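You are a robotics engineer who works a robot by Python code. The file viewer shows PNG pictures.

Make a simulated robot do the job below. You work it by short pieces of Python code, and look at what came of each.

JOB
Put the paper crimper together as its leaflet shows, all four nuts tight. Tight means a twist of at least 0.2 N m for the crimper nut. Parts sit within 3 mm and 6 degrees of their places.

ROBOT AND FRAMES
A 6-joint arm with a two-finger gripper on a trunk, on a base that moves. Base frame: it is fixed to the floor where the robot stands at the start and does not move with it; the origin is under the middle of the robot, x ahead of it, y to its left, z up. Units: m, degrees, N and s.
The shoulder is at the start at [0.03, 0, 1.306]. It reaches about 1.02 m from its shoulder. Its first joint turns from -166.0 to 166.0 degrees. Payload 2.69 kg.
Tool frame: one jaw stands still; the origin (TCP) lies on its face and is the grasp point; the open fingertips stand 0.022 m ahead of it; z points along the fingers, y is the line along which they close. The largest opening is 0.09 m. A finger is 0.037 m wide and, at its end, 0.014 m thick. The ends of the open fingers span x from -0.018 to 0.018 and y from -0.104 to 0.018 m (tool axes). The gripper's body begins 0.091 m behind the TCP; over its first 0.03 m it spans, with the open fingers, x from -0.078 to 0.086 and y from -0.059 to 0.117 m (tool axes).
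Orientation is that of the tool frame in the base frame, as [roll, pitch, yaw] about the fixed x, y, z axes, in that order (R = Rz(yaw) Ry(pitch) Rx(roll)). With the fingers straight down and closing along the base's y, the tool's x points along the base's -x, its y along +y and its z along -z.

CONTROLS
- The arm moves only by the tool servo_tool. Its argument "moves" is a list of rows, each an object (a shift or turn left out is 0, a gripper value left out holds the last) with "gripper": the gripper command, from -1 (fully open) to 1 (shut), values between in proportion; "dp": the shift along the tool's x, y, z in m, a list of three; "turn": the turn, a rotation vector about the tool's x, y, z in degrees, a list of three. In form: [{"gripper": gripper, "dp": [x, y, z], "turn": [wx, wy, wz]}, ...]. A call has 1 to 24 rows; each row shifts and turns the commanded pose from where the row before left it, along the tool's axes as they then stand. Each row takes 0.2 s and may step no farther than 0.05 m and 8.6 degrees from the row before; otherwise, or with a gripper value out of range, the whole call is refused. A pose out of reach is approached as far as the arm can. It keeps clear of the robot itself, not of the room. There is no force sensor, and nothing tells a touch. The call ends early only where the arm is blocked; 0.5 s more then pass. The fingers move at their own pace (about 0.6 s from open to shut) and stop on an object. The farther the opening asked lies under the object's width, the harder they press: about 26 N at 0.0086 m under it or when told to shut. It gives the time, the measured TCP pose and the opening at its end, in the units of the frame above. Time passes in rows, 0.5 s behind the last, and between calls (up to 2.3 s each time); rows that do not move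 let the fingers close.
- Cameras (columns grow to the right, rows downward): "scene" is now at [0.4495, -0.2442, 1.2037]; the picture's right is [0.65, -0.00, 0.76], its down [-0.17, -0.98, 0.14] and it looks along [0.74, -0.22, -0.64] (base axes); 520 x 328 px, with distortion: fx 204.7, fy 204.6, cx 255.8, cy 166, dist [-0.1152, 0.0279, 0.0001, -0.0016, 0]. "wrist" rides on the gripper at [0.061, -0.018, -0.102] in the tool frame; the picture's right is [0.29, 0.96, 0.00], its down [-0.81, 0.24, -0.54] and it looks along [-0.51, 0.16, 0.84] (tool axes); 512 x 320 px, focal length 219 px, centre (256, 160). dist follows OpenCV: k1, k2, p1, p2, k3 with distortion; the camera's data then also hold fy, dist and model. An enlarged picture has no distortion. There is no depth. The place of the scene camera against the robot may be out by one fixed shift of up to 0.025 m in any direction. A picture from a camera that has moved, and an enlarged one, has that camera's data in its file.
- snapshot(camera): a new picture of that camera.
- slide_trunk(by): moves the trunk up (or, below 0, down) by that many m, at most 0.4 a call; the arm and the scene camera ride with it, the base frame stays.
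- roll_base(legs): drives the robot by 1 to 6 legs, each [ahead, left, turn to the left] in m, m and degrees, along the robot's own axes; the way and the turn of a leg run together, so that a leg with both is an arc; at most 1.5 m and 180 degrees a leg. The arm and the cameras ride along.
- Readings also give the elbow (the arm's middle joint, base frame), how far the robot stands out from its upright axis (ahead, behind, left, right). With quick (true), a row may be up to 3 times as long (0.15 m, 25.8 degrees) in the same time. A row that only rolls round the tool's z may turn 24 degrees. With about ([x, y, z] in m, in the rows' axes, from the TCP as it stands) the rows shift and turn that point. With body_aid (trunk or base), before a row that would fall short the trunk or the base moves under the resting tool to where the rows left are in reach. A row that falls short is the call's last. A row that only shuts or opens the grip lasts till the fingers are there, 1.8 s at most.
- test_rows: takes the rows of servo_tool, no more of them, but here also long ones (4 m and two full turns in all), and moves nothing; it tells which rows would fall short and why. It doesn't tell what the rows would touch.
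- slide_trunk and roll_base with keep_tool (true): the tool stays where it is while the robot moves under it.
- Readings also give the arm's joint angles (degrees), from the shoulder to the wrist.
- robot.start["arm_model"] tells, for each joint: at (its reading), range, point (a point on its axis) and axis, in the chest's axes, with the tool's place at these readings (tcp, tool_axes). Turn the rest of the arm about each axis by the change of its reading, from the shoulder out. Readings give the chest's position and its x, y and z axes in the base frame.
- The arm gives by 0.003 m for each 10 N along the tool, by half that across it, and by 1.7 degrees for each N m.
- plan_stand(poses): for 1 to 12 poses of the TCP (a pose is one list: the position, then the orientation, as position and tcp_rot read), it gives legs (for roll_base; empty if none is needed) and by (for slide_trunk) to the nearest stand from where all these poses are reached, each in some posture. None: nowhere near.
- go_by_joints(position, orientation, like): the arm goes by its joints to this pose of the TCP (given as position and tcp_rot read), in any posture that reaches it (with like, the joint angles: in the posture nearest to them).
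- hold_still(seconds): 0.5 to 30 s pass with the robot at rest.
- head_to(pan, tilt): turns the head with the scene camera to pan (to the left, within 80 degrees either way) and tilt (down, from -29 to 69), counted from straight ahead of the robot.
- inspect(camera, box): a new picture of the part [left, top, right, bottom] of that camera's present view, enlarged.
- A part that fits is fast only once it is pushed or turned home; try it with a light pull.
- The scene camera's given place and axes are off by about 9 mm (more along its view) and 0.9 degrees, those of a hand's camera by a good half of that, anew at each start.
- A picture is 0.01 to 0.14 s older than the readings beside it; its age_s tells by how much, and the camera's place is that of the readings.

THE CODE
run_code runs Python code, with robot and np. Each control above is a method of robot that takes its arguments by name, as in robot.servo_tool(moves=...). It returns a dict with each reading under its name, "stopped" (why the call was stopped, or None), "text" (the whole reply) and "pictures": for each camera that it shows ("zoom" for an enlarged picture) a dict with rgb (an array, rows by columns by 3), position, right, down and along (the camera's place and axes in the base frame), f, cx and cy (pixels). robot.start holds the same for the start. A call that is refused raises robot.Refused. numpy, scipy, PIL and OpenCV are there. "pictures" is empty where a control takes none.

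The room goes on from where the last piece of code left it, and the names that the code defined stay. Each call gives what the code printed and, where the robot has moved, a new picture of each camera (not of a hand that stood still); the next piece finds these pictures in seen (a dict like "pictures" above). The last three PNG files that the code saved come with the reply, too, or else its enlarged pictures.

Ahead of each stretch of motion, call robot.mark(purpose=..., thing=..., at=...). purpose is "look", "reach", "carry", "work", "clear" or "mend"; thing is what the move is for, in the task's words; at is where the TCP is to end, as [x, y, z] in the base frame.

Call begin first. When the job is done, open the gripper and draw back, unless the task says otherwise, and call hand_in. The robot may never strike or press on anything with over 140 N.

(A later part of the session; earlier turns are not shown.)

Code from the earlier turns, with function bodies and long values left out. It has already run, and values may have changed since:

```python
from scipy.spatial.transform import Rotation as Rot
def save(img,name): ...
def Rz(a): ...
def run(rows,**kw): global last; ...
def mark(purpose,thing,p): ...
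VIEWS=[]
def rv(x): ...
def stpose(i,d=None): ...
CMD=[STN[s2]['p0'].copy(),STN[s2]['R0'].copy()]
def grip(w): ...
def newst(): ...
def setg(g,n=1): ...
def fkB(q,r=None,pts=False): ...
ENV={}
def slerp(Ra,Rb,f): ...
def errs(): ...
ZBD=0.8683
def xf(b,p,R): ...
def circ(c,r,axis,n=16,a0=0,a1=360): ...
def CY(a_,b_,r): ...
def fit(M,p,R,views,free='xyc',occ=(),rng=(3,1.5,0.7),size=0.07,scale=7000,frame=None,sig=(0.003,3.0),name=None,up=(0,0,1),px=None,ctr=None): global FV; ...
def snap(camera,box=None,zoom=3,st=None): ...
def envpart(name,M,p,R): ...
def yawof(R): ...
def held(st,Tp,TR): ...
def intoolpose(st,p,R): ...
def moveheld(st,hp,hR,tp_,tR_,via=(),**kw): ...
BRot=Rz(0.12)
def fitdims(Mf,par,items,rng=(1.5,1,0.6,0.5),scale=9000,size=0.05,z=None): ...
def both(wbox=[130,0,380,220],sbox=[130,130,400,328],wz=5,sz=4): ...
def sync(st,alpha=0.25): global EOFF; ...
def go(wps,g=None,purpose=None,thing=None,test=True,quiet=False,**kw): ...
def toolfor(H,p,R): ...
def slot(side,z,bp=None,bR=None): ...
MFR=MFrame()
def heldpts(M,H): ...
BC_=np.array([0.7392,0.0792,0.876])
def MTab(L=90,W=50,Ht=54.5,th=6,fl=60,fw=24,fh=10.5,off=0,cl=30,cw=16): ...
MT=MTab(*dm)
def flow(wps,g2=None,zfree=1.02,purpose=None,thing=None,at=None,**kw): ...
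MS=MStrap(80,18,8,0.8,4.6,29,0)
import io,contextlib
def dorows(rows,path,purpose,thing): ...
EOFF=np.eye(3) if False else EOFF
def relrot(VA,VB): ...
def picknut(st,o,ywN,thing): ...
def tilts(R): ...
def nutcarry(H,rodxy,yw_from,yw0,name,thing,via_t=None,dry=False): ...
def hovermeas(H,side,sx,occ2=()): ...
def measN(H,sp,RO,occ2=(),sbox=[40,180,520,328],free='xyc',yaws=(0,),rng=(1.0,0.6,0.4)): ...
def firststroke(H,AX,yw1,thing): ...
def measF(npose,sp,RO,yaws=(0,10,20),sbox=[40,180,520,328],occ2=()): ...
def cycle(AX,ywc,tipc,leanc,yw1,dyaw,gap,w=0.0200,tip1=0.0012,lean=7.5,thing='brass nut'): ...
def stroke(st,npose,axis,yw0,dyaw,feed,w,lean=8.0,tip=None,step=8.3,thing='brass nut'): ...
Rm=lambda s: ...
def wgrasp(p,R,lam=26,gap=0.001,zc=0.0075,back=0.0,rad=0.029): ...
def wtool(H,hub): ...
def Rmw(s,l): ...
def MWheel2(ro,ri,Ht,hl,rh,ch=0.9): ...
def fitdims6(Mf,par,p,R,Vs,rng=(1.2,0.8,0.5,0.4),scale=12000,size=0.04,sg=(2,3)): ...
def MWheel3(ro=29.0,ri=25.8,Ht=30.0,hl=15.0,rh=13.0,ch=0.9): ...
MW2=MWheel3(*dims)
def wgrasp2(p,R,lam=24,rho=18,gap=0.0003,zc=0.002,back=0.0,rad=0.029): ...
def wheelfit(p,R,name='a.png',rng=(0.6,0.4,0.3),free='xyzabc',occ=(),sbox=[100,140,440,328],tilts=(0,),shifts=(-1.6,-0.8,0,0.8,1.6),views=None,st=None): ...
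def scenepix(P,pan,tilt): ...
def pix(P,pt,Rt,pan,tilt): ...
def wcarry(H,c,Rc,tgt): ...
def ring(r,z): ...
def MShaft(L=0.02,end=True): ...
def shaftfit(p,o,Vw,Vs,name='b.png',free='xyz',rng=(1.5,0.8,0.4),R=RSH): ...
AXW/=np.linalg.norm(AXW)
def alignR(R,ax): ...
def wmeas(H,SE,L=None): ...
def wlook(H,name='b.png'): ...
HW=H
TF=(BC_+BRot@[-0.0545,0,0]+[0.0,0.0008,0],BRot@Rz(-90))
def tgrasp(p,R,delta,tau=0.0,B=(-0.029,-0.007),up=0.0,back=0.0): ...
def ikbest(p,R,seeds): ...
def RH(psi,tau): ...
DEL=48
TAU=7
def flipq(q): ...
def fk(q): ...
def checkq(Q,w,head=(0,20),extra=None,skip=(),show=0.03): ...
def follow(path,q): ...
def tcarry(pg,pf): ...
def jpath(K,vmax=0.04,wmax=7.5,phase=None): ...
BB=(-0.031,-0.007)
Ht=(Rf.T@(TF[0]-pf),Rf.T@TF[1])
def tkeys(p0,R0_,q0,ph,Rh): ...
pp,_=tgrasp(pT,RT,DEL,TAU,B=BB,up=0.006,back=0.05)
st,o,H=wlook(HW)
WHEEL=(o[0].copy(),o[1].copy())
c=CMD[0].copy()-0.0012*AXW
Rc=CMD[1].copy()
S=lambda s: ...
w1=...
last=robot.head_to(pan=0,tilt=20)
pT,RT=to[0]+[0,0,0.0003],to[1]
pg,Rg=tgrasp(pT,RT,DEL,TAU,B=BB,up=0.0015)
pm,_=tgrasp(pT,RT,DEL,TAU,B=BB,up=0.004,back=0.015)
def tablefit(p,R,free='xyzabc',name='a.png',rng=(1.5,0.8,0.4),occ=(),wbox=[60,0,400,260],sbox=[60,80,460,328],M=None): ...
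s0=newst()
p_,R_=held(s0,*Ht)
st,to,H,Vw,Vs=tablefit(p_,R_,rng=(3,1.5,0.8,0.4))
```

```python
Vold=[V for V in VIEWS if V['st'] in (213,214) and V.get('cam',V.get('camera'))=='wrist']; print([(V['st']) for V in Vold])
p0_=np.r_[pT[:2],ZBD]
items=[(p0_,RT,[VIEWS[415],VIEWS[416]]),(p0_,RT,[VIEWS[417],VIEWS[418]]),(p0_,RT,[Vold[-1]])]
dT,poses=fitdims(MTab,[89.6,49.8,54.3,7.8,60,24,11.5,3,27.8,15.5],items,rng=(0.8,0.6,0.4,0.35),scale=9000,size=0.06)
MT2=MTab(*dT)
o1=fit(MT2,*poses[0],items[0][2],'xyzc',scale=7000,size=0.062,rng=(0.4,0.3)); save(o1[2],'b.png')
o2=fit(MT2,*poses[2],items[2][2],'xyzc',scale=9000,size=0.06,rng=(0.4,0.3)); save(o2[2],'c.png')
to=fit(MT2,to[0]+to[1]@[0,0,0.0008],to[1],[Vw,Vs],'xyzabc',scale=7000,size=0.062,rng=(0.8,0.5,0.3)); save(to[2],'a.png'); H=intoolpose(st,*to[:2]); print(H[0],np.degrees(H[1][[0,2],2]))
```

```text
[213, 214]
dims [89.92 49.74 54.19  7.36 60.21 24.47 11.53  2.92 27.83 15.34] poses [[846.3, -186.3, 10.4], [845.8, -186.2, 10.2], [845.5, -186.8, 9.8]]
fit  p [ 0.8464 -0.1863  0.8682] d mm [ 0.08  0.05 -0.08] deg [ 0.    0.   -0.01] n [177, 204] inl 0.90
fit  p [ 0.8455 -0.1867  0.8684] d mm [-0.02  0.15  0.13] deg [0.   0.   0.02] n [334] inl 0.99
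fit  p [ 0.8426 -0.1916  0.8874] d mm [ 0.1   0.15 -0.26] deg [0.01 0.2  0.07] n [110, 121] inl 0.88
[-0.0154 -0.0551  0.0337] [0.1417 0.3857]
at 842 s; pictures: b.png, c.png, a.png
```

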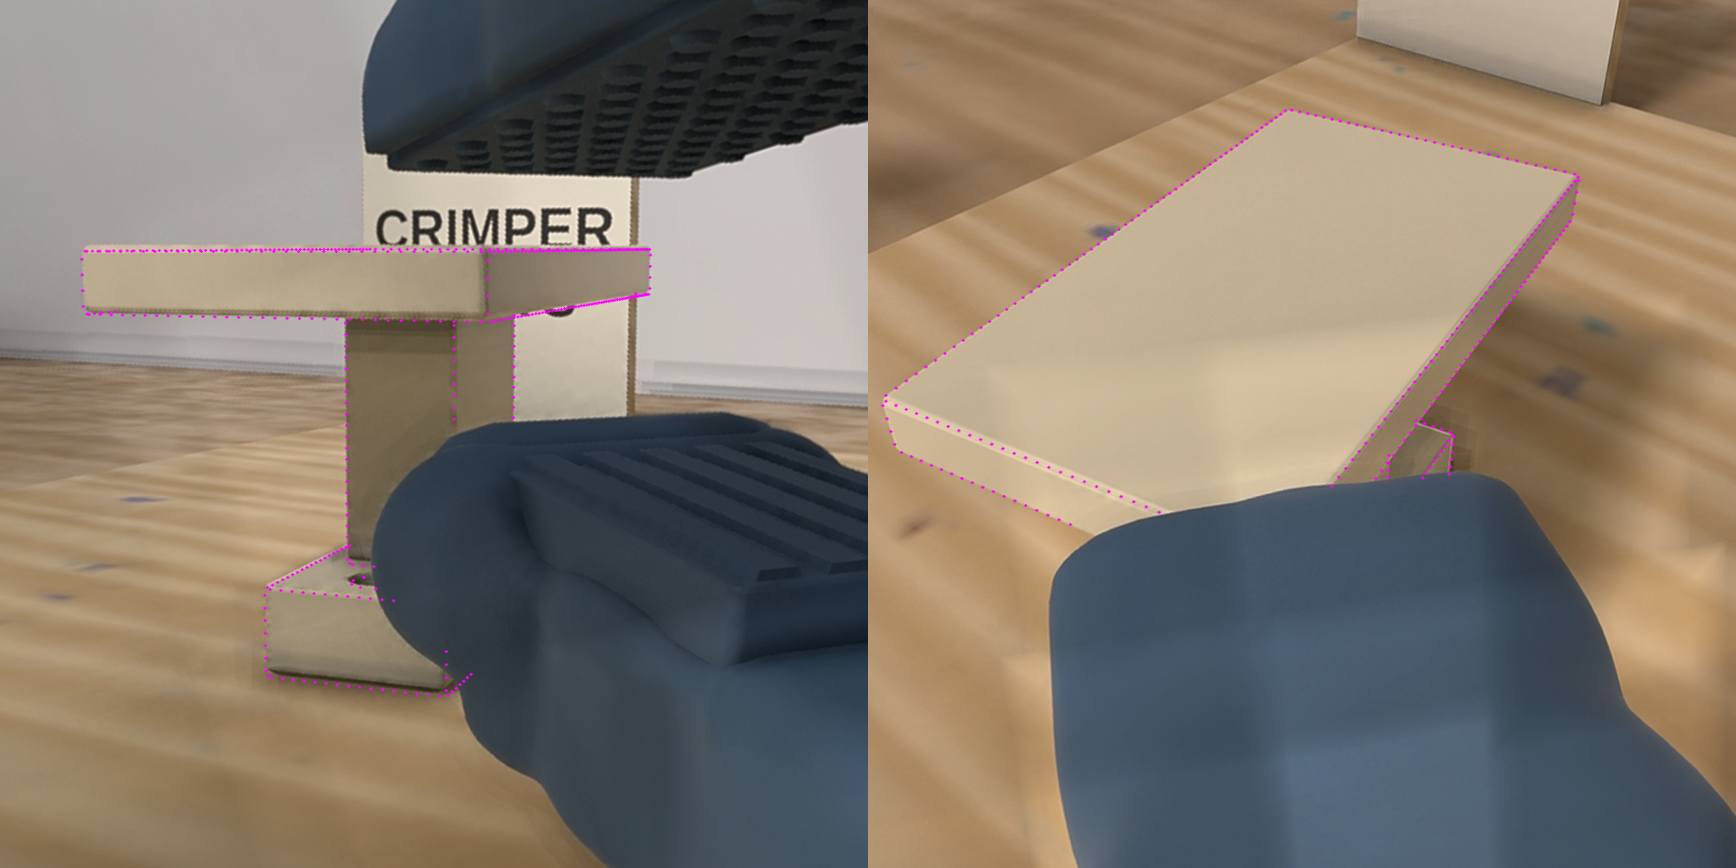

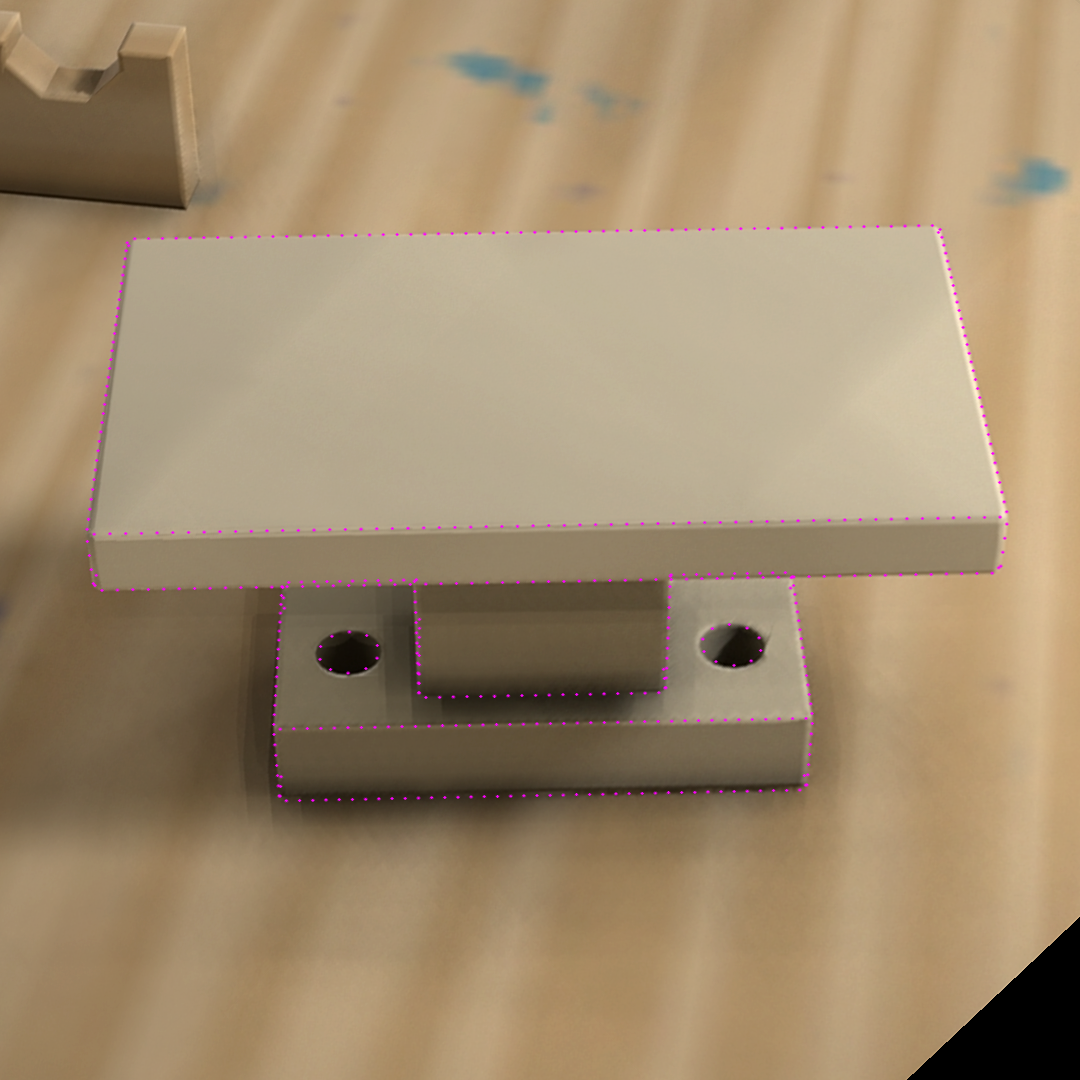

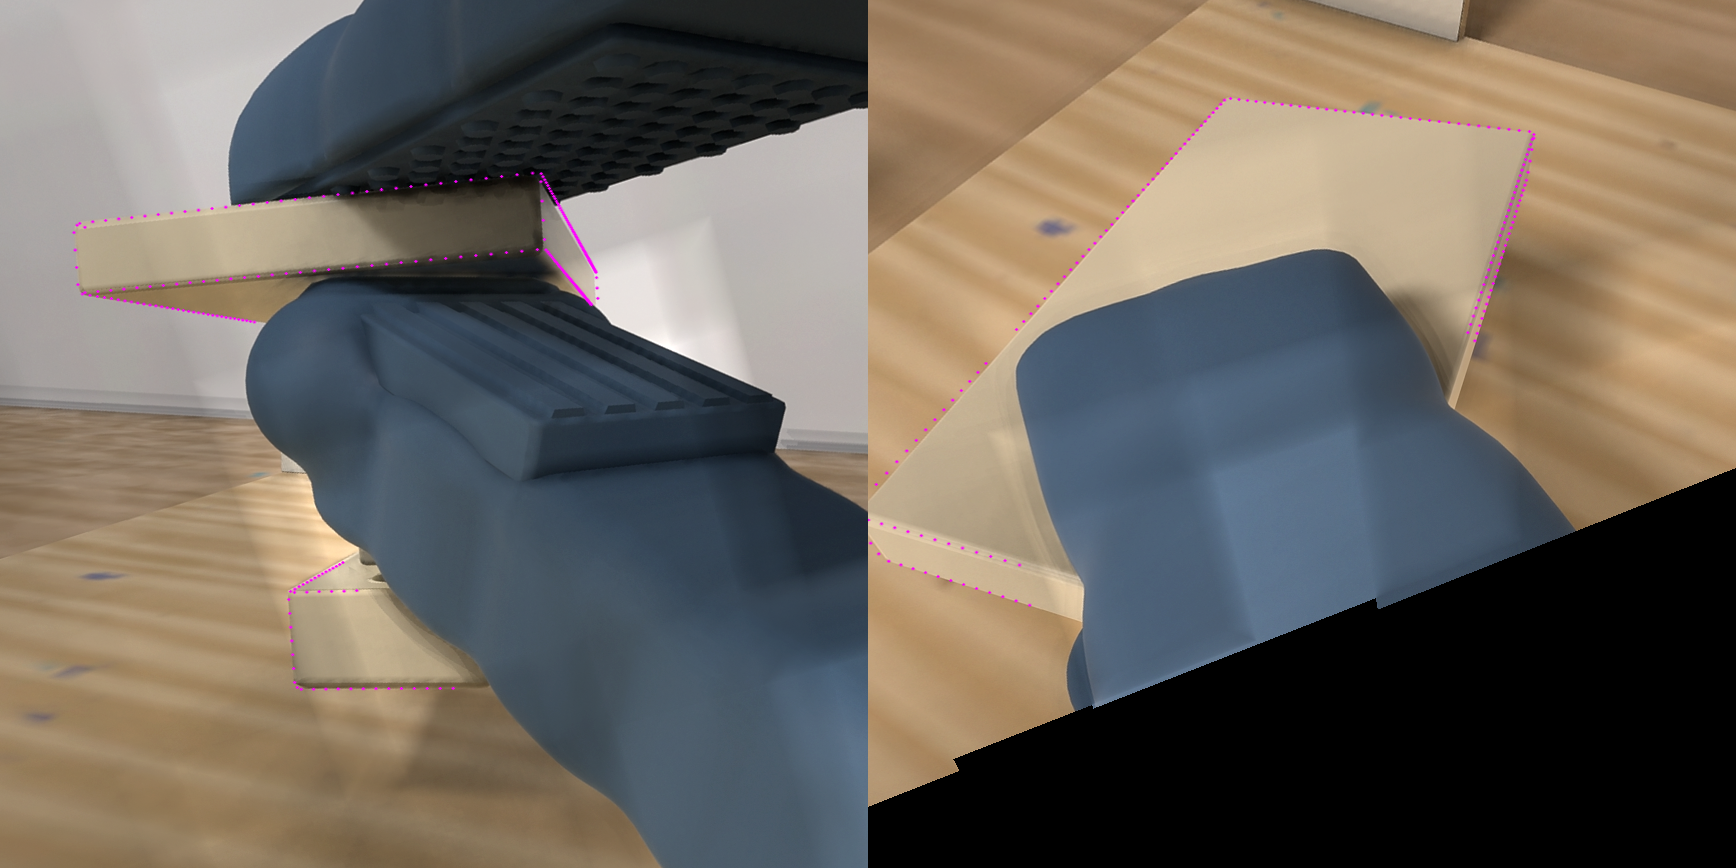

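```python
sync(st)
ph,Rh=toolfor(H,TF[0]+[-0.002,0,0.022],TF[1]); psf=np.degrees(np.arctan2(Rh[1,2],Rh[0,2]))
qn=np.array(last['joint angles'],float)
K=tkeys(CMD[0],CMD[1],qn,ph,Rh); best=None
for phs in np.arange(0.3,1.01,0.05):
    Q=jpath(K,vmax=0.038,wmax=7.2,phase=phs); j5=Q[:,5]; j=np.r_[j5,(j5[1:]+j5[:-1])/2]; m=np.abs(j).min()
    if best is None or m>best[0]+0.3: best=(m,phs,Q)
m,phs,Q=best; print(m,phs,len(Q),np.round(Q[:,5],1))
path=[fkB(q) for q in Q]; path[-1]=(ph,Rh); checkq(Q,0.008,extra=heldpts(MT2,H),show=0.022)
def pathrows(path):
    pc,Rc=CMD[0],CMD[1]@EOFF; rows=[]
    for p,R in path:
        R=R@EOFF; rows.append({'dp':[float(x) for x in Rc.T@(p-pc)],'turn':[float(x) for x in np.degrees(Rot.from_matrix(Rc.T@R).as_rotvec())]}); pc,Rc=p,R
    return rows
rows=pathrows(path); print(max(np.linalg.norm(r['dp']) for r in rows),max(np.linalg.norm(r['turn']) for r in rows),len(rows))
assert len(rows)<=24
dorows(rows,path,'carry','feed table'); errs()
s0=newst(); p_,R_=held(s0,*H)
st,to,H,Vw,Vs=tablefit(p_,R_,rng=(1.0,0.6,0.3),M=MT2)
```

```text
3.107597786668298 0.5999999999999999 22 [ 88.   85.1  79.3  71.   59.7  46.7  31.9  16.8   3.2  -9.4 -23.  -37.  -50.8 -64.1 -76.3 -87.2 -93.2 -96.  -98.  -98.3 -96.  -94.6]
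[(('held', 'RB'), 8, 21), (('fix', 'RB'), 20, 21), (('held', 'nLF'), 21, 19)]
0.037738302699086824 7.148764165302763 22
p [0.6697 0.1163 0.9529] open 0.0081 J [-69.5, 33.4, 0.0, 137.5, 118.6, -94.7, 82.6] err mm [-1.3  0.9 -0.1] rot [ 0.24 -0.13 -0.07]
settled err mm [-1.5  0.5  0.1] rot [ 0.4  -0.31 -0.19]
fit  p [0.6817 0.0808 0.8974] d mm [ 0.26  0.1  -0.5 ] deg [ 0.63 -0.06  0.23] n [95, 129] inl 0.96
yaw -89.8 tilt [-0.4 -1. ] tip in table [-19.7   3.1  55.4] ball [-31.5  -7.6  47.8] normal in tool [-0.3  0.8] open 0.0081
at 847 s; pictures: scene, wrist, a.png
```

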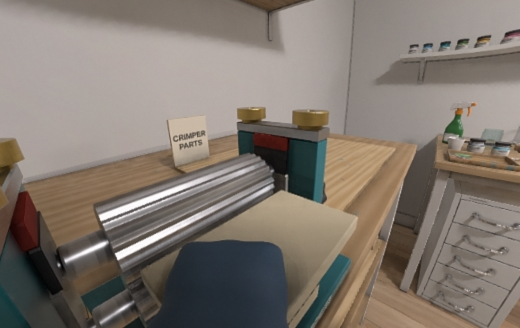

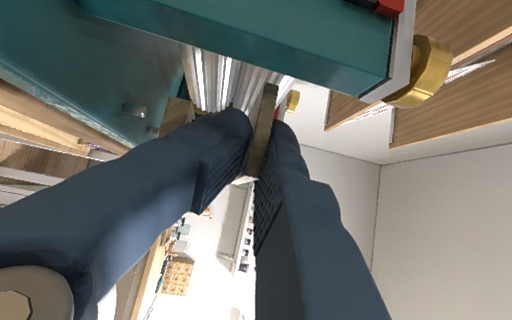

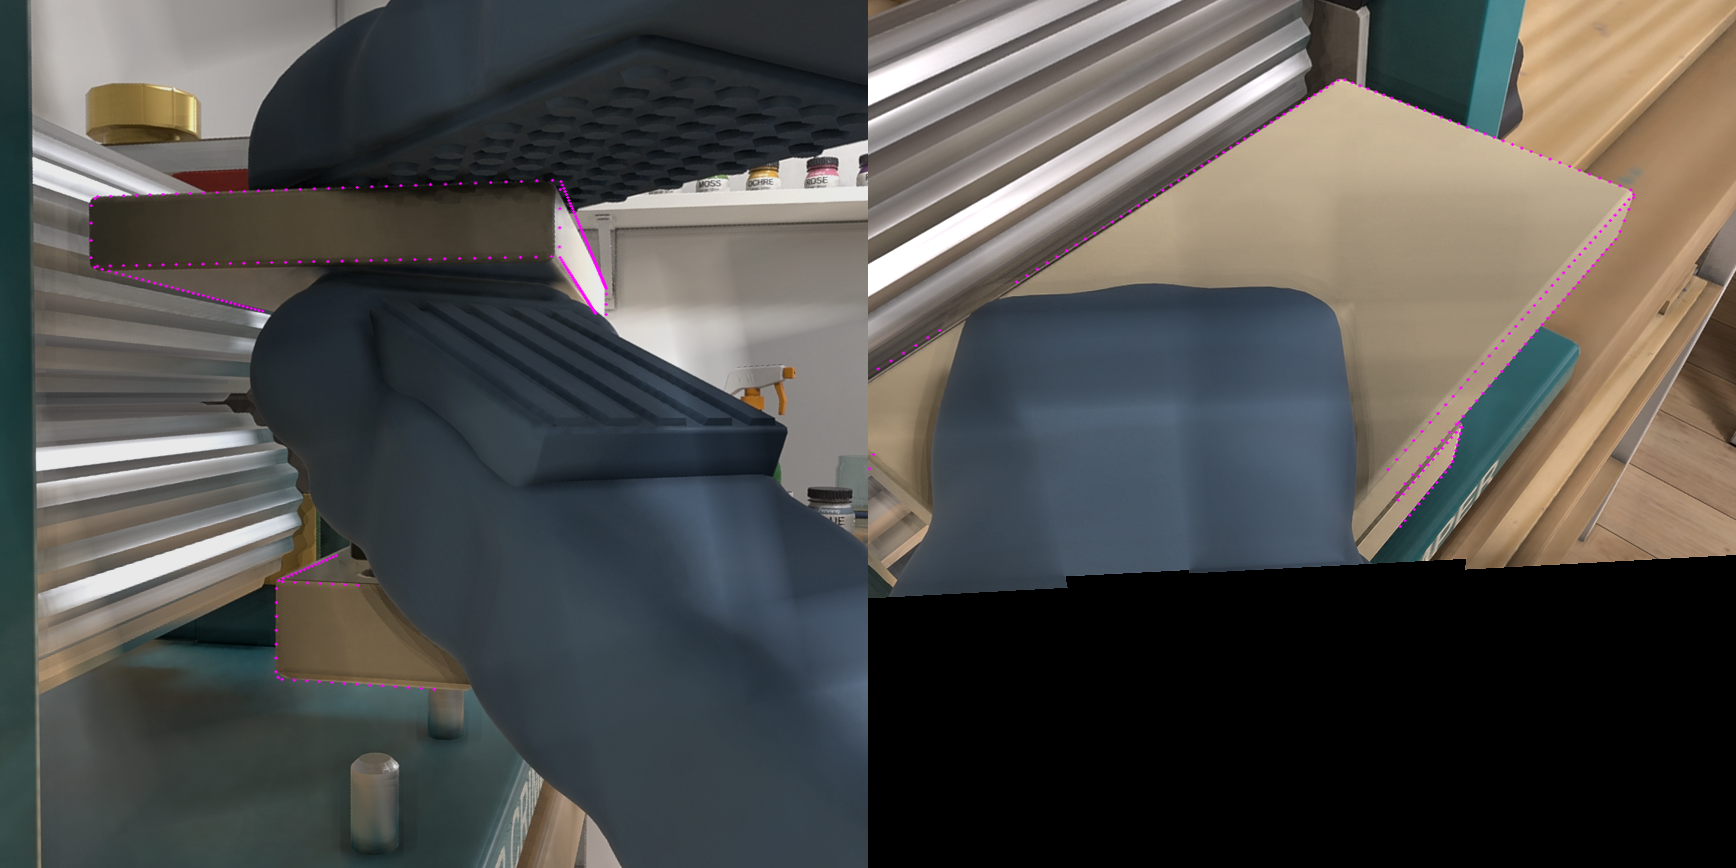

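```python
print(MFR['boxes'], MS['boxes']); print(ENV['plate'])
def compose(parts,ctr):
    E=[];B=[];C=[]
    for M,p,R in parts:
        E+=[(p+R@a,p+R@b) for a,b in M.get('edges',[])]; B+=[xf(b,p,R) for b in M.get('boxes',[])]; C+=[(p+R@a,p+R@b,r) for a,b,r in M.get('cyl',[])]
    return dict(edges=E,boxes=B,cyl=C,ctr=ctr)
def MPin(h=10.5,r=3.0):
    return dict(edges=circ((0,0,h),r-1.0,2,12)+circ((0,0,0),r,2,12),boxes=[(np.array([0,0,h/2000]),np.array([0.0026,0.0007,h/2000-0.0001]),Rz(30*k)) for k in range(6)],cyl=[CY((0,0,0.5),(0,0,h-1.2),r)])
I3=np.eye(3)
PINS=compose([(MPin(),np.array([0,s*0.022,0]),I3) for s in (1,-1)],[0,0.008,0.005])
Vp=snap('wrist',[80,60,220,190],zoom=6,st=st)
occT=[xf(b,*to[:2]) for b in MT2['boxes']]
pn=fit(PINS,TF[0],BRot,[Vp],'xy',scale=16000,size=0.025,rng=(1.5,0.8,0.4,0.3),occ=occT,sig=(0.003,2)); save(pn[2],'b.png')
pn2=fit(PINS,pn[0],BRot,[Vp],'xyzc',scale=16000,size=0.025,rng=(0.5,0.3,0.2),occ=occT,sig=(0.003,2)); save(pn2[2],'c.png'); print(yawof(pn2[1]))
```

```text
[(array([0.   , 0.   , 0.006]), array([0.014, 0.008, 0.006]), array([[1., 0., 0.],
       [0., 1., 0.],
       [0., 0., 1.]])), (array([0.0262, 0.    , 0.0515]), array([0.0138, 0.008 , 0.0515]), array([[1., 0., 0.],
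       [0., 1., 0.],
       [0., 0., 1.]])), (array([0.0262, 0.    , 0.052 ]), array([0.0127, 0.007 , 0.052 ]), array([[1., 0., 0.],
       [0., 1., 0.],
       [0., 0., 1.]])), (array([-0.0262,  0.    ,  0.0515]), array([0.0138, 0.008 , 0.0515]), array([[1., 0., 0.],
       [0., 1., 0.],
       [0., 0., 1.]])), (array([-0.0262,  0.    ,  0.052 ]), array([0.0127, 0.007 , 0.052 ]), array([[1., 0., 0.],
       [0., 1., 0.],
       [0., 0., 1.]]))] [(array([0.   , 0.   , 0.004]), array([0.0392, 0.0082, 0.004 ]), array([[1., 0., 0.],
       [0., 1., 0.],
       [0., 0., 1.]])), (array([0.   , 0.   , 0.004]), array([0.04  , 0.009 , 0.0032]), array([[1., 0., 0.],
       [0., 1., 0.],
       [0., 0., 1.]]))]
(array([0.7388, 0.0793, 0.8667]), array([0.069, 0.1  , 0.008]), array([[ 1.    , -0.0021,  0.    ],
       [ 0.0021,  1.    ,  0.    ],
       [ 0.    ,  0.    ,  1.    ]]))
fit  p [0.684  0.0808 0.876 ] d mm [-0.67  0.95  0.  ] deg [0. 0. 0.] n [31] inl 1.00
fit  p [0.684 0.081 0.876] d mm [-0.07  0.21  0.04] deg [ 0.    0.   -0.04] n [24] inl 1.00
0.07770752439790896
at 847 s; pictures: b.png, c.png
```

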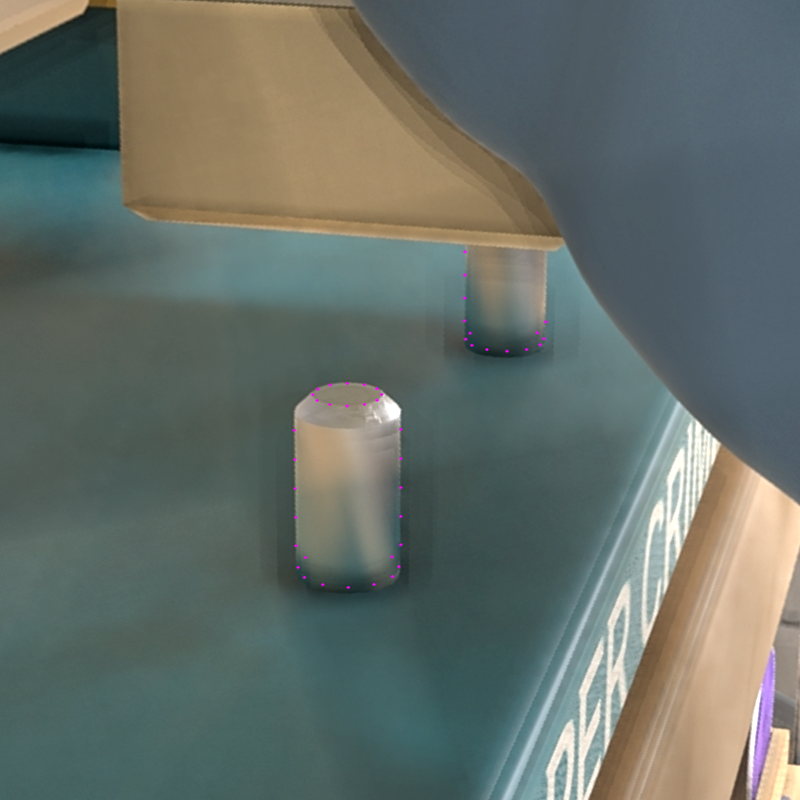

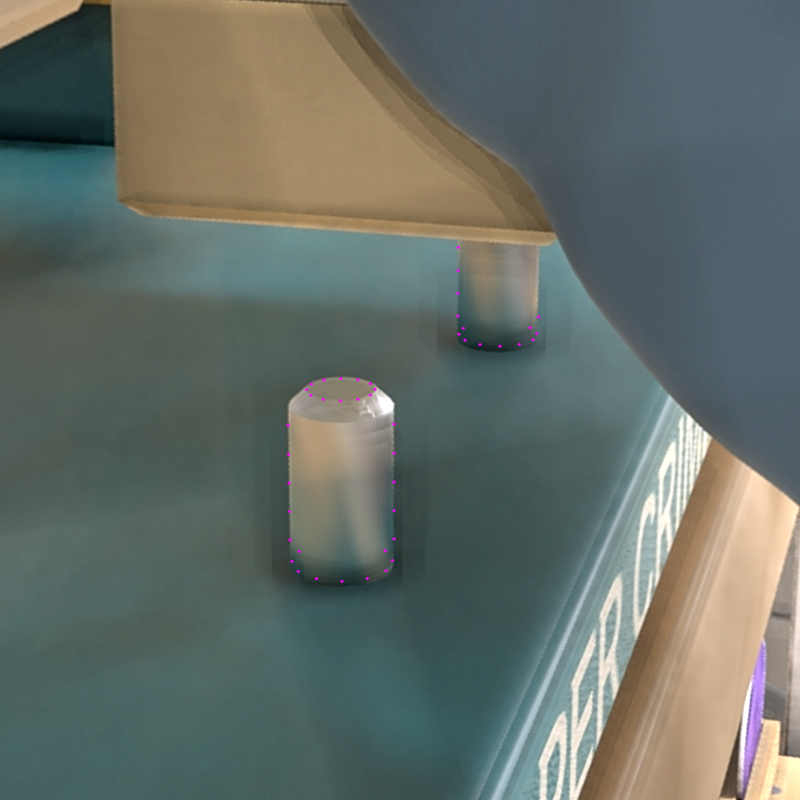

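```python
Vw2=snap('wrist',[60,0,470,190],zoom=5,st=st); Vs2=snap('scene',[0,90,400,328],zoom=4,st=st)
occ=occT+[ENV[k] for k in ENV if k[:2] in('RA','RB') or k[:3] in('nLF','nLR','nRF','nRR') or k[:2] in('bL','bR','wL','wR','kL','kR','rL','rR')]
for side,views in ((1,[Vw2,Vs2]),(-1,[Vw2,Vs2])):
    M_=compose([(MFR,np.zeros(3),I3),(MS,np.array([0,0,0.1045]),I3)],[0,0,0.07])
    f_=fit(M_,slot(side,0,BC_+[0,0.0008,0])[0],BRot,views,'xyz',scale=5500,size=0.075,rng=(1.5,0.8,0.4),occ=occ,sig=(0.003,2)); save(f_[2],'a.png' if side==1 else 'b.png')
print('table',to[0],yawof(to[1]))
```

```text
fit  p [0.7384 0.1598 0.876 ] d mm [-0.62 -0.23 -0.02] deg [0. 0. 0.] n [150, 91] inl 0.88
fit  p [0.7389 0.0001 0.8759] d mm [-0.45  0.09 -0.12] deg [0. 0. 0.] n [25, 129] inl 0.90
table [0.6817 0.0808 0.8974] -89.83559150676349
at 847 s; pictures: a.png, b.png
```

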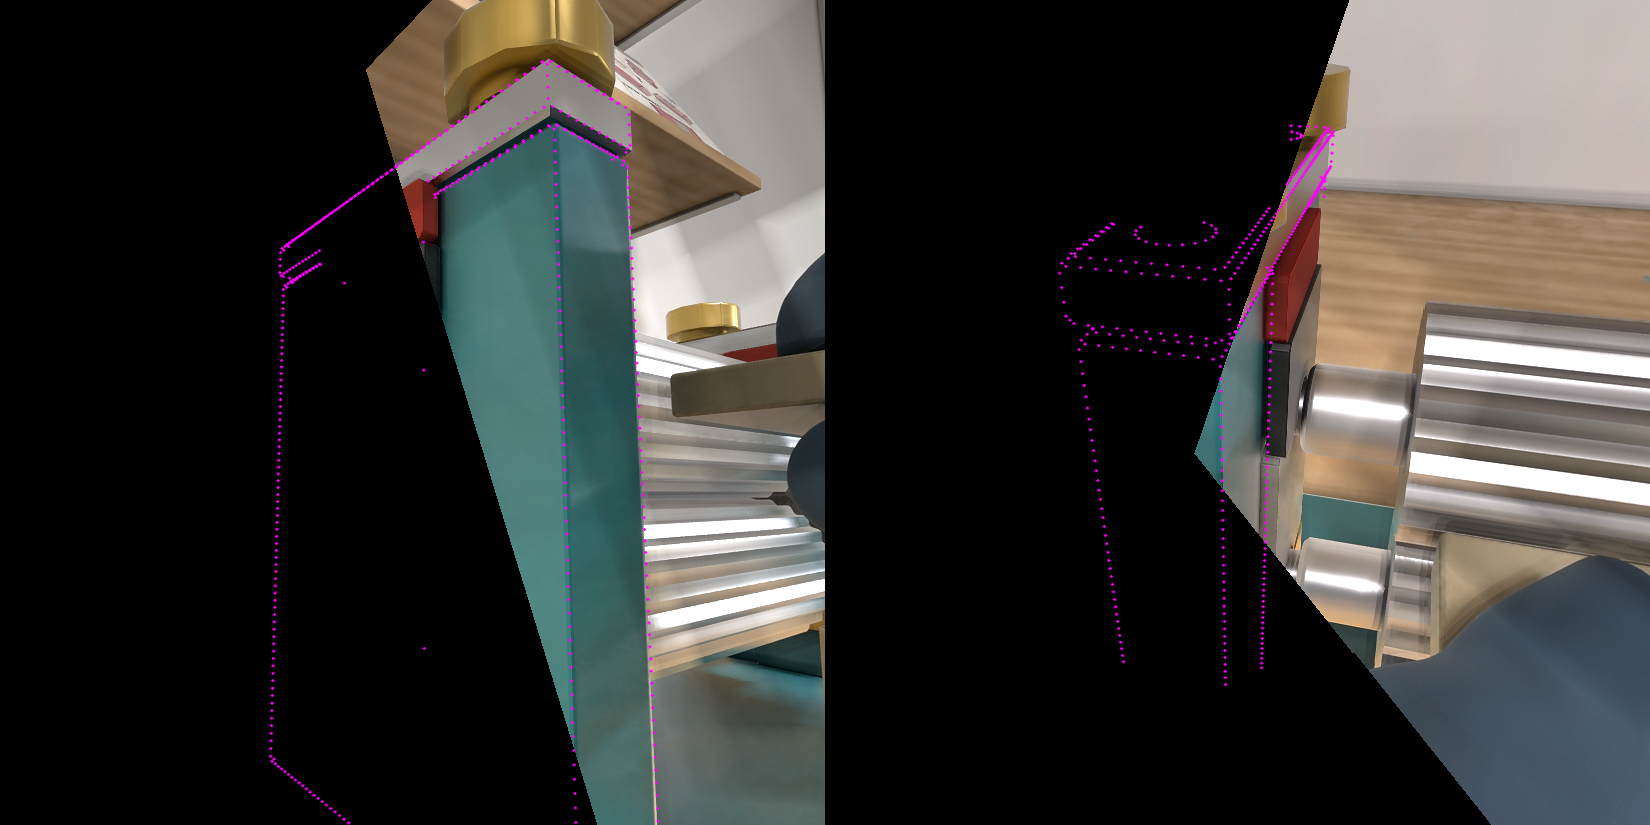

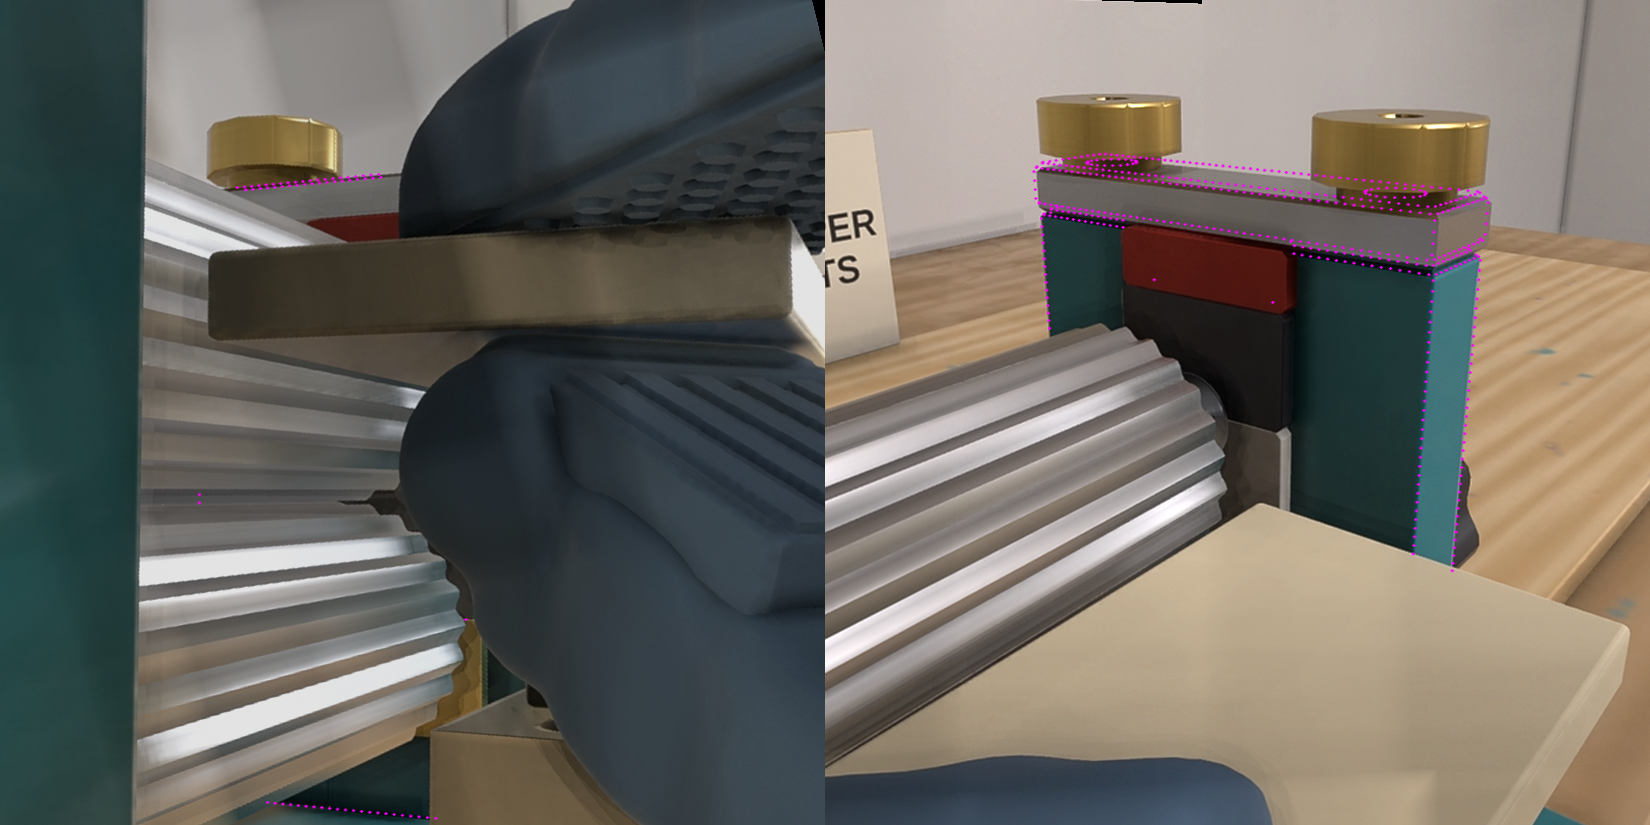

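```python
def flatfit(st,H,views,name='a.png'):
    pt,Rt=stpose(st); p,R=held(st,*H); nrm=Rt@np.array([0,1,0.004]); nrm/=np.linalg.norm(nrm)
    v=np.cross(R[:,2],nrm); R2=rv(v)@R; top=p+R@[0,0,0.04]; p2=top-R2@[0,0,0.04]
    o=fit(MT2,p2,R2,views,'xyzc',scale=7000,size=0.062,rng=(0.8,0.5,0.3),sig=(0.002,3),frame=R2); save(o[2],name); H=intoolpose(st,*o[:2])
    print('table',np.round(o[0],4),'yaw %.2f tilt'%yawof(o[1]),np.round(np.degrees(o[1][:2,2]),1),'in hand',np.round(H[0]*1000,2)); return o,H
to,H=flatfit(st,H,[Vw,Vs])
PC=np.array([0.6842,0.0801,0.8758]); RTf=Rz(-89.9)
moveheld(st,to[0],to[1],PC+[0,0,0.0135],RTf,via=[(PC+[0,0,0.018],RTf)],vmax=0.004,blend=0.002,purpose='carry',thing='feed table'); errs()
def tmeas(H):
    st,Vw,Vs=both([60,0,400,260],[0,90,400,328],wz=5,sz=4); o,H=flatfit(st,H,[Vw,Vs]); occT=[xf(b,*o[:2]) for b in MT2['boxes']]
    oc=occT+[ENV[k] for k in ENV if k[:2] in('RA','RB') or k[:3] in('nLF','nLR','nRF','nRR') or k[:2] in('bL','bR','wL','wR','kL','kR','rL','rR')]
    Mc=compose([(MFR,np.array([0,s*0.08,0]),I3) for s in (1,-1)],[-0.02,0,0.06]); ps=[]
    for side in (1,-1):
        with contextlib.redirect_stdout(io.StringIO()):
            f_=fit(compose([(MFR,np.zeros(3),I3)],[0,0,0.07]),slot(side,0,np.array([0.7386,0.08,0.876]))[0],BRot,[Vw,Vs],'xy',scale=5500,size=0.075,rng=(1.2,0.7,0.4),occ=oc,sig=(0.003,2))
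        ps.append(f_[0])
    Vp=snap('wrist',[80,60,220,190],zoom=6,st=st); tc=np.mean(ps,0)[1]
    pn=fit(PINS,np.array([PC[0],tc,PC[2]]),BRot,[Vp],'xz',scale=16000,size=0.025,rng=(1.2,0.6,0.3),occ=occT,sig=(0.003,2)); save(pn[2],'b.png')
    print('frames',np.round(ps,4).tolist(),'| table-pins mm',np.round((o[0]-pn[0])*1000,2)); return st,o,H,pn[0]
st,to,H,pc=tmeas(H)
```

```text
fit  p [0.6817 0.081  0.8974] d mm [-0.65 -0.06  0.02] deg [0.   0.   0.06] n [80, 123] inl 0.95
table [0.6817 0.081  0.8974] yaw -89.78 tilt [-0.5 -0.4] in hand [-14.94 -55.62  33.69]
p [0.6735 0.1152 0.9455] open 0.0081 J [-68.9, 34.8, 0.0, 137.3, 118.1, -94.3, 82.7] err mm [ 0.9 -0.1  0.7] rot [-0.54  0.05  0.14]
settled err mm [ 0.6 -0.4  0.6] rot [-0.57  0.17  0.24]
fit  p [0.6849 0.0788 0.8903] d mm [0.42 0.02 0.08] deg [ 0.    0.   -0.19] n [79, 115] inl 0.92
table [0.6849 0.0788 0.8903] yaw -89.85 tilt [0.2 0.6] in hand [-15.21 -55.55  34.01]
fit  p [0.6848 0.0803 0.8756] d mm [ 0.57  0.   -0.21] deg [0. 0. 0.] n [13] inl 1.00
frames [[0.739, 0.1599, 0.876], [0.7388, 0.0006, 0.876]] | table-pins mm [ 0.08 -1.5  14.67]
at 848 s; pictures: scene, wrist, a.png, b.png
```

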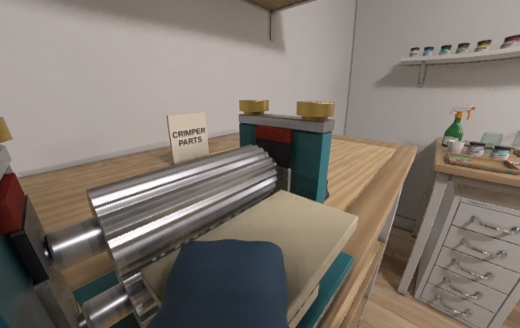

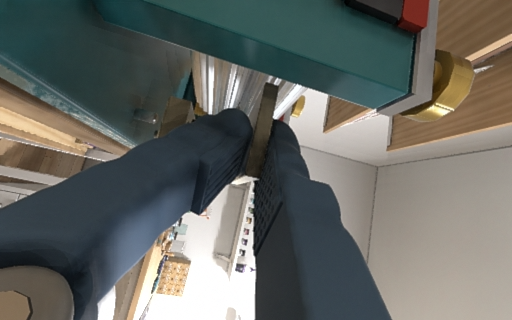

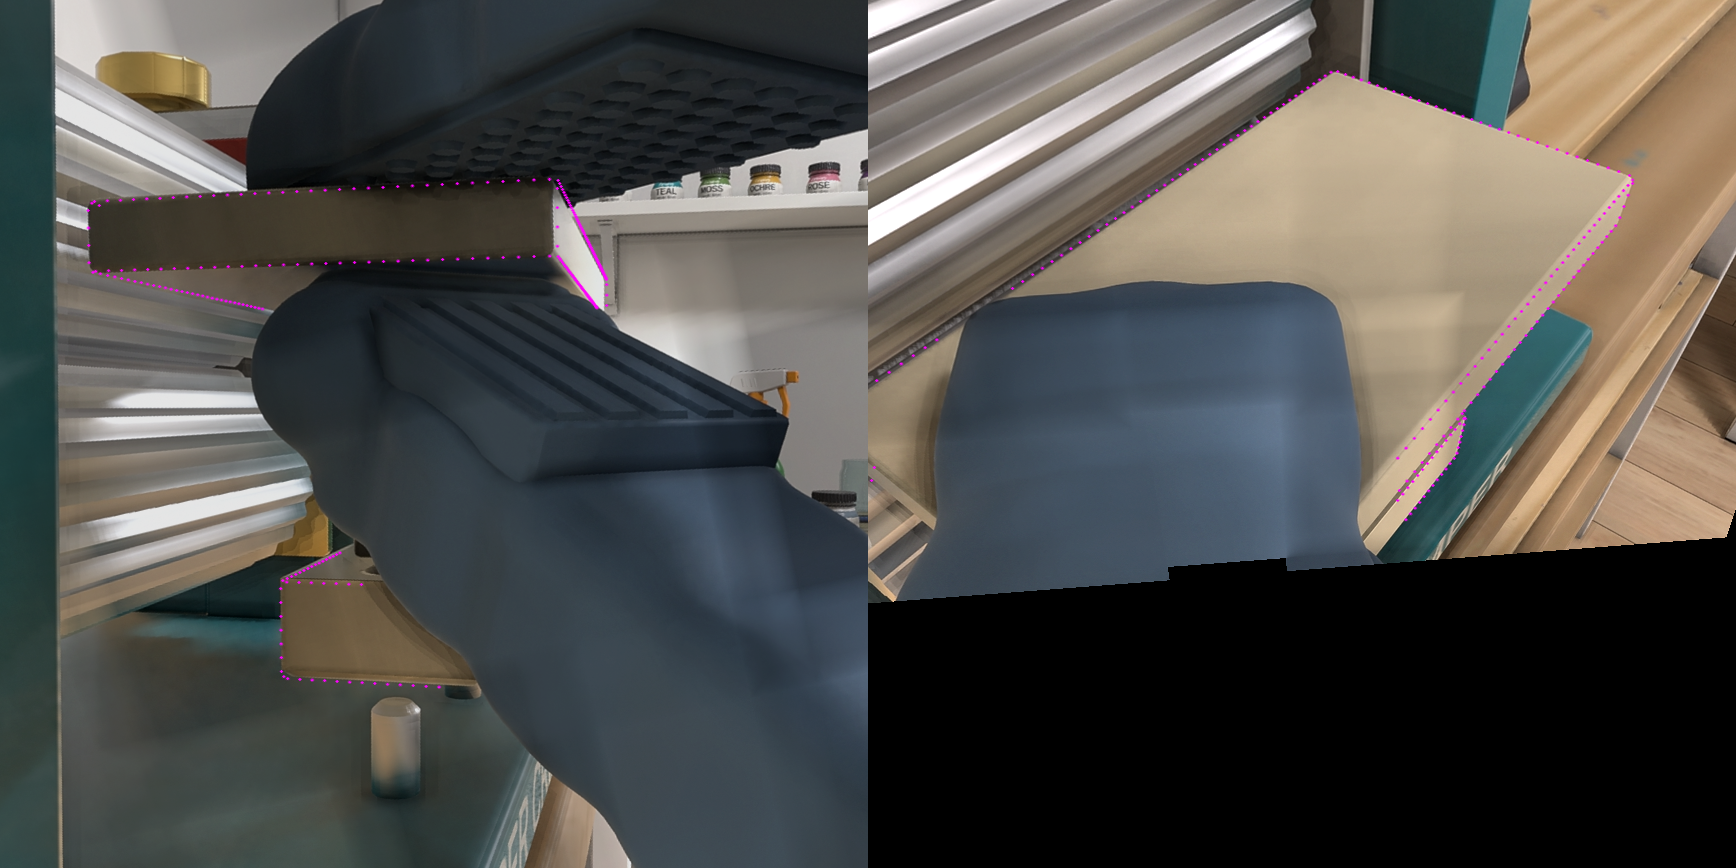

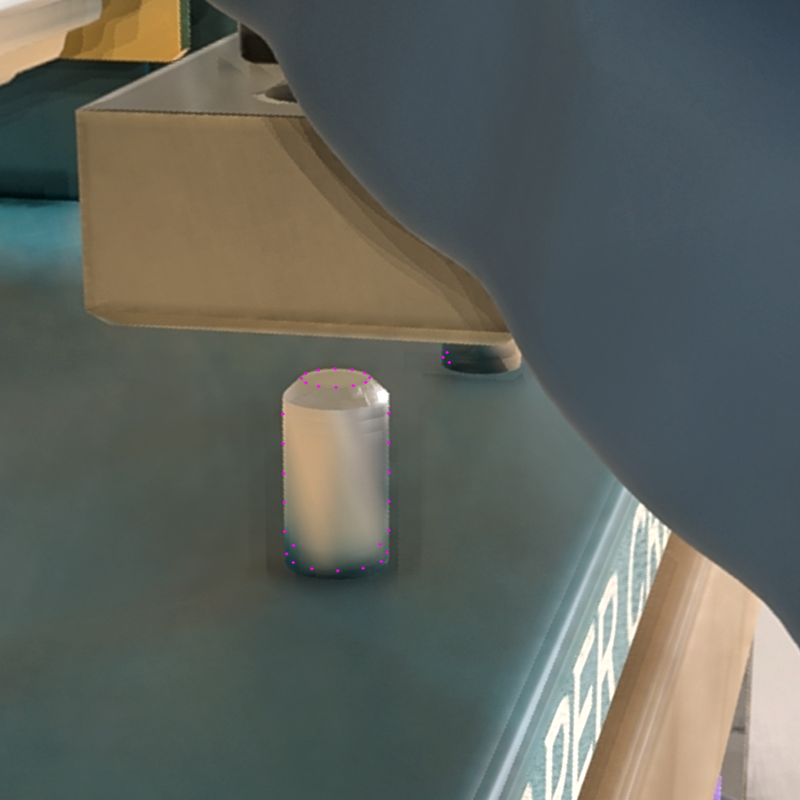

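```python
moveheld(st,to[0],to[1],pc+[0,-0.0002,0.0065],to[1],via=[(pc+[0,-0.0002,0.0128],to[1])],vmax=0.003,blend=0.001,purpose='carry',thing='feed table'); errs()
st,to,H,pc2=tmeas(H)
```

```text
p [0.6719 0.1169 0.937 ] open 0.0081 J [-69.0, 36.2, 0.0, 136.9, 118.3, -93.8, 83.5] err mm [-1.3  0.7 -0.2] rot [-0.04 -0.05 -0.1 ]
settled err mm [-0.6  0.1 -0.1] rot [ 0.04 -0.01 -0.04]
fit  p [0.6841 0.0803 0.8819] d mm [-0.09  0.01 -0.05] deg [0.   0.   0.12] n [74, 107] inl 0.95
table [0.6841 0.0803 0.8819] yaw -89.77 tilt [0.2 0.5] in hand [-15.14 -55.59  33.95]
fit  p [0.6839 0.0797 0.8755] d mm [-0.32  0.   -0.3 ] deg [0. 0. 0.] n [6] inl 1.00
frames [[0.7382, 0.1601, 0.876], [0.739, -0.0007, 0.876]] | table-pins mm [0.26 0.54 6.38]
at 850 s; pictures: scene, wrist, a.png, b.png
```

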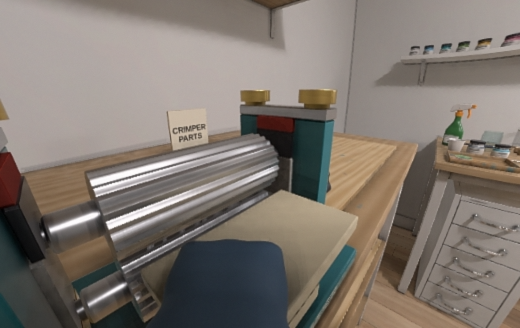

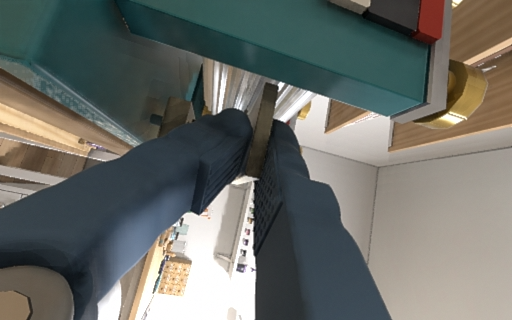

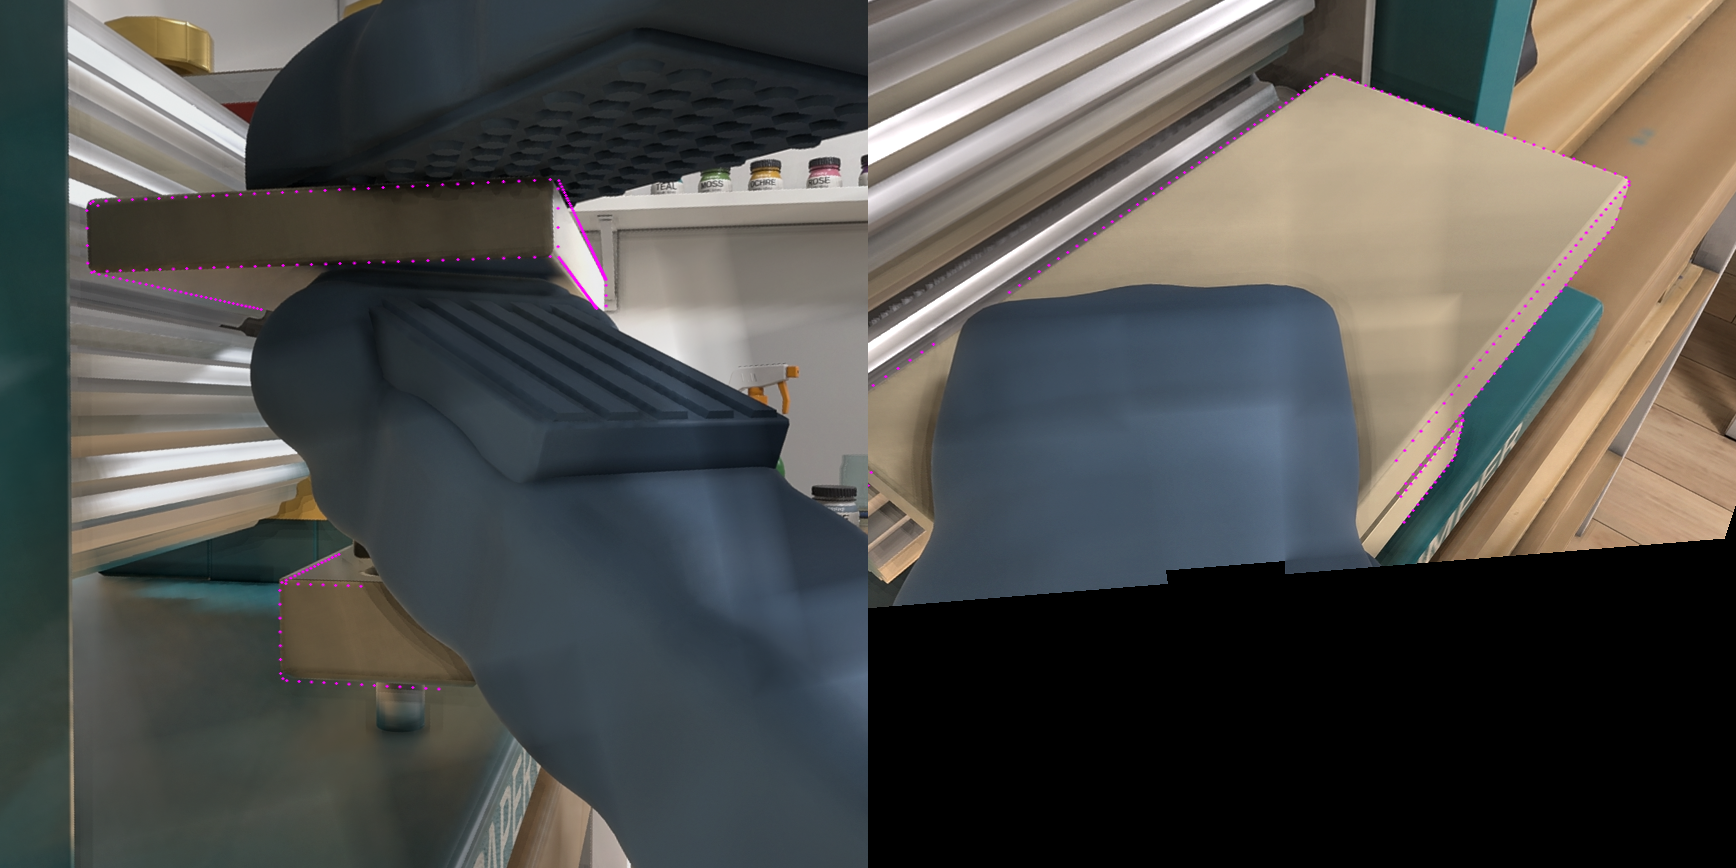

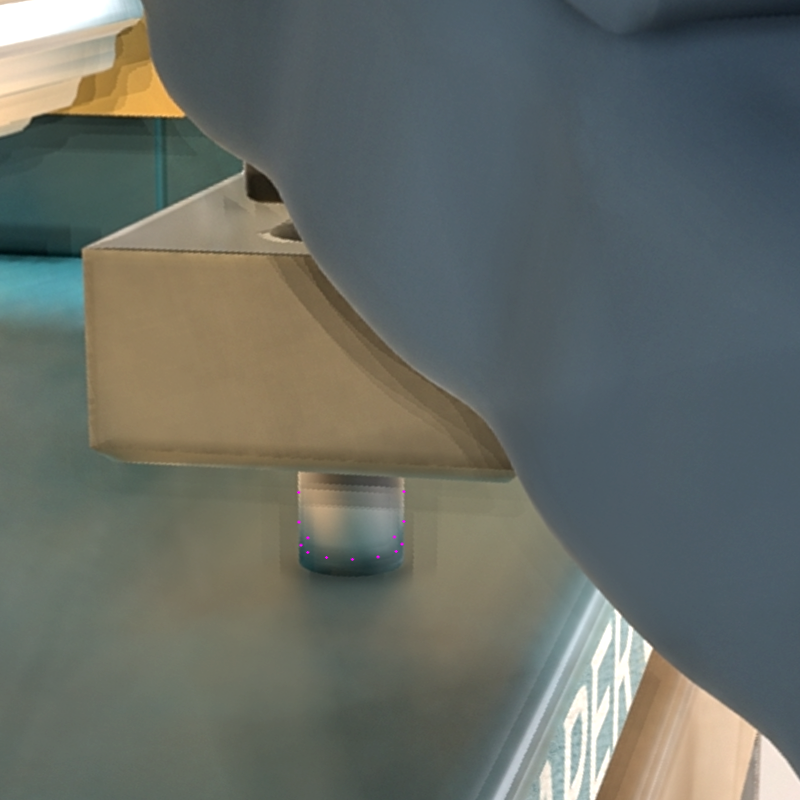

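```python
go([(CMD[0]+[0,0,-0.0095],CMD[1])],vmax=0.003,purpose='carry',thing='feed table'); errs()
st,to,H,pc2=tmeas(H)
```

```text
p [0.6735 0.1161 0.9309] open 0.0081 J [-69.0, 37.6, 0.0, 136.6, 118.2, -93.6, 84.7] err mm [ 0.3 -0.1  3.2] rot [-0.13 -0.4  -0.  ]
settled err mm [-0.4  0.1  2.8] rot [-0.02 -0.35 -0.09]
fit  p [0.6849 0.08   0.8755] d mm [0.2  0.29 0.1 ] deg [0.   0.   0.23] n [75, 122] inl 0.97
table [0.6849 0.08   0.8755] yaw -89.58 tilt [-0.2  0.6] in hand [-15.06 -55.49  34.29]
fit  p [0.6842 0.0812 0.8758] d mm [0. 0. 0.] deg [0. 0. 0.] n [] inl 1.00
frames [[0.7385, 0.1598, 0.876], [0.7379, 0.0025, 0.876]] | table-pins mm [ 0.73 -1.17 -0.28]
at 851 s; pictures: scene, wrist, a.png, b.png
```

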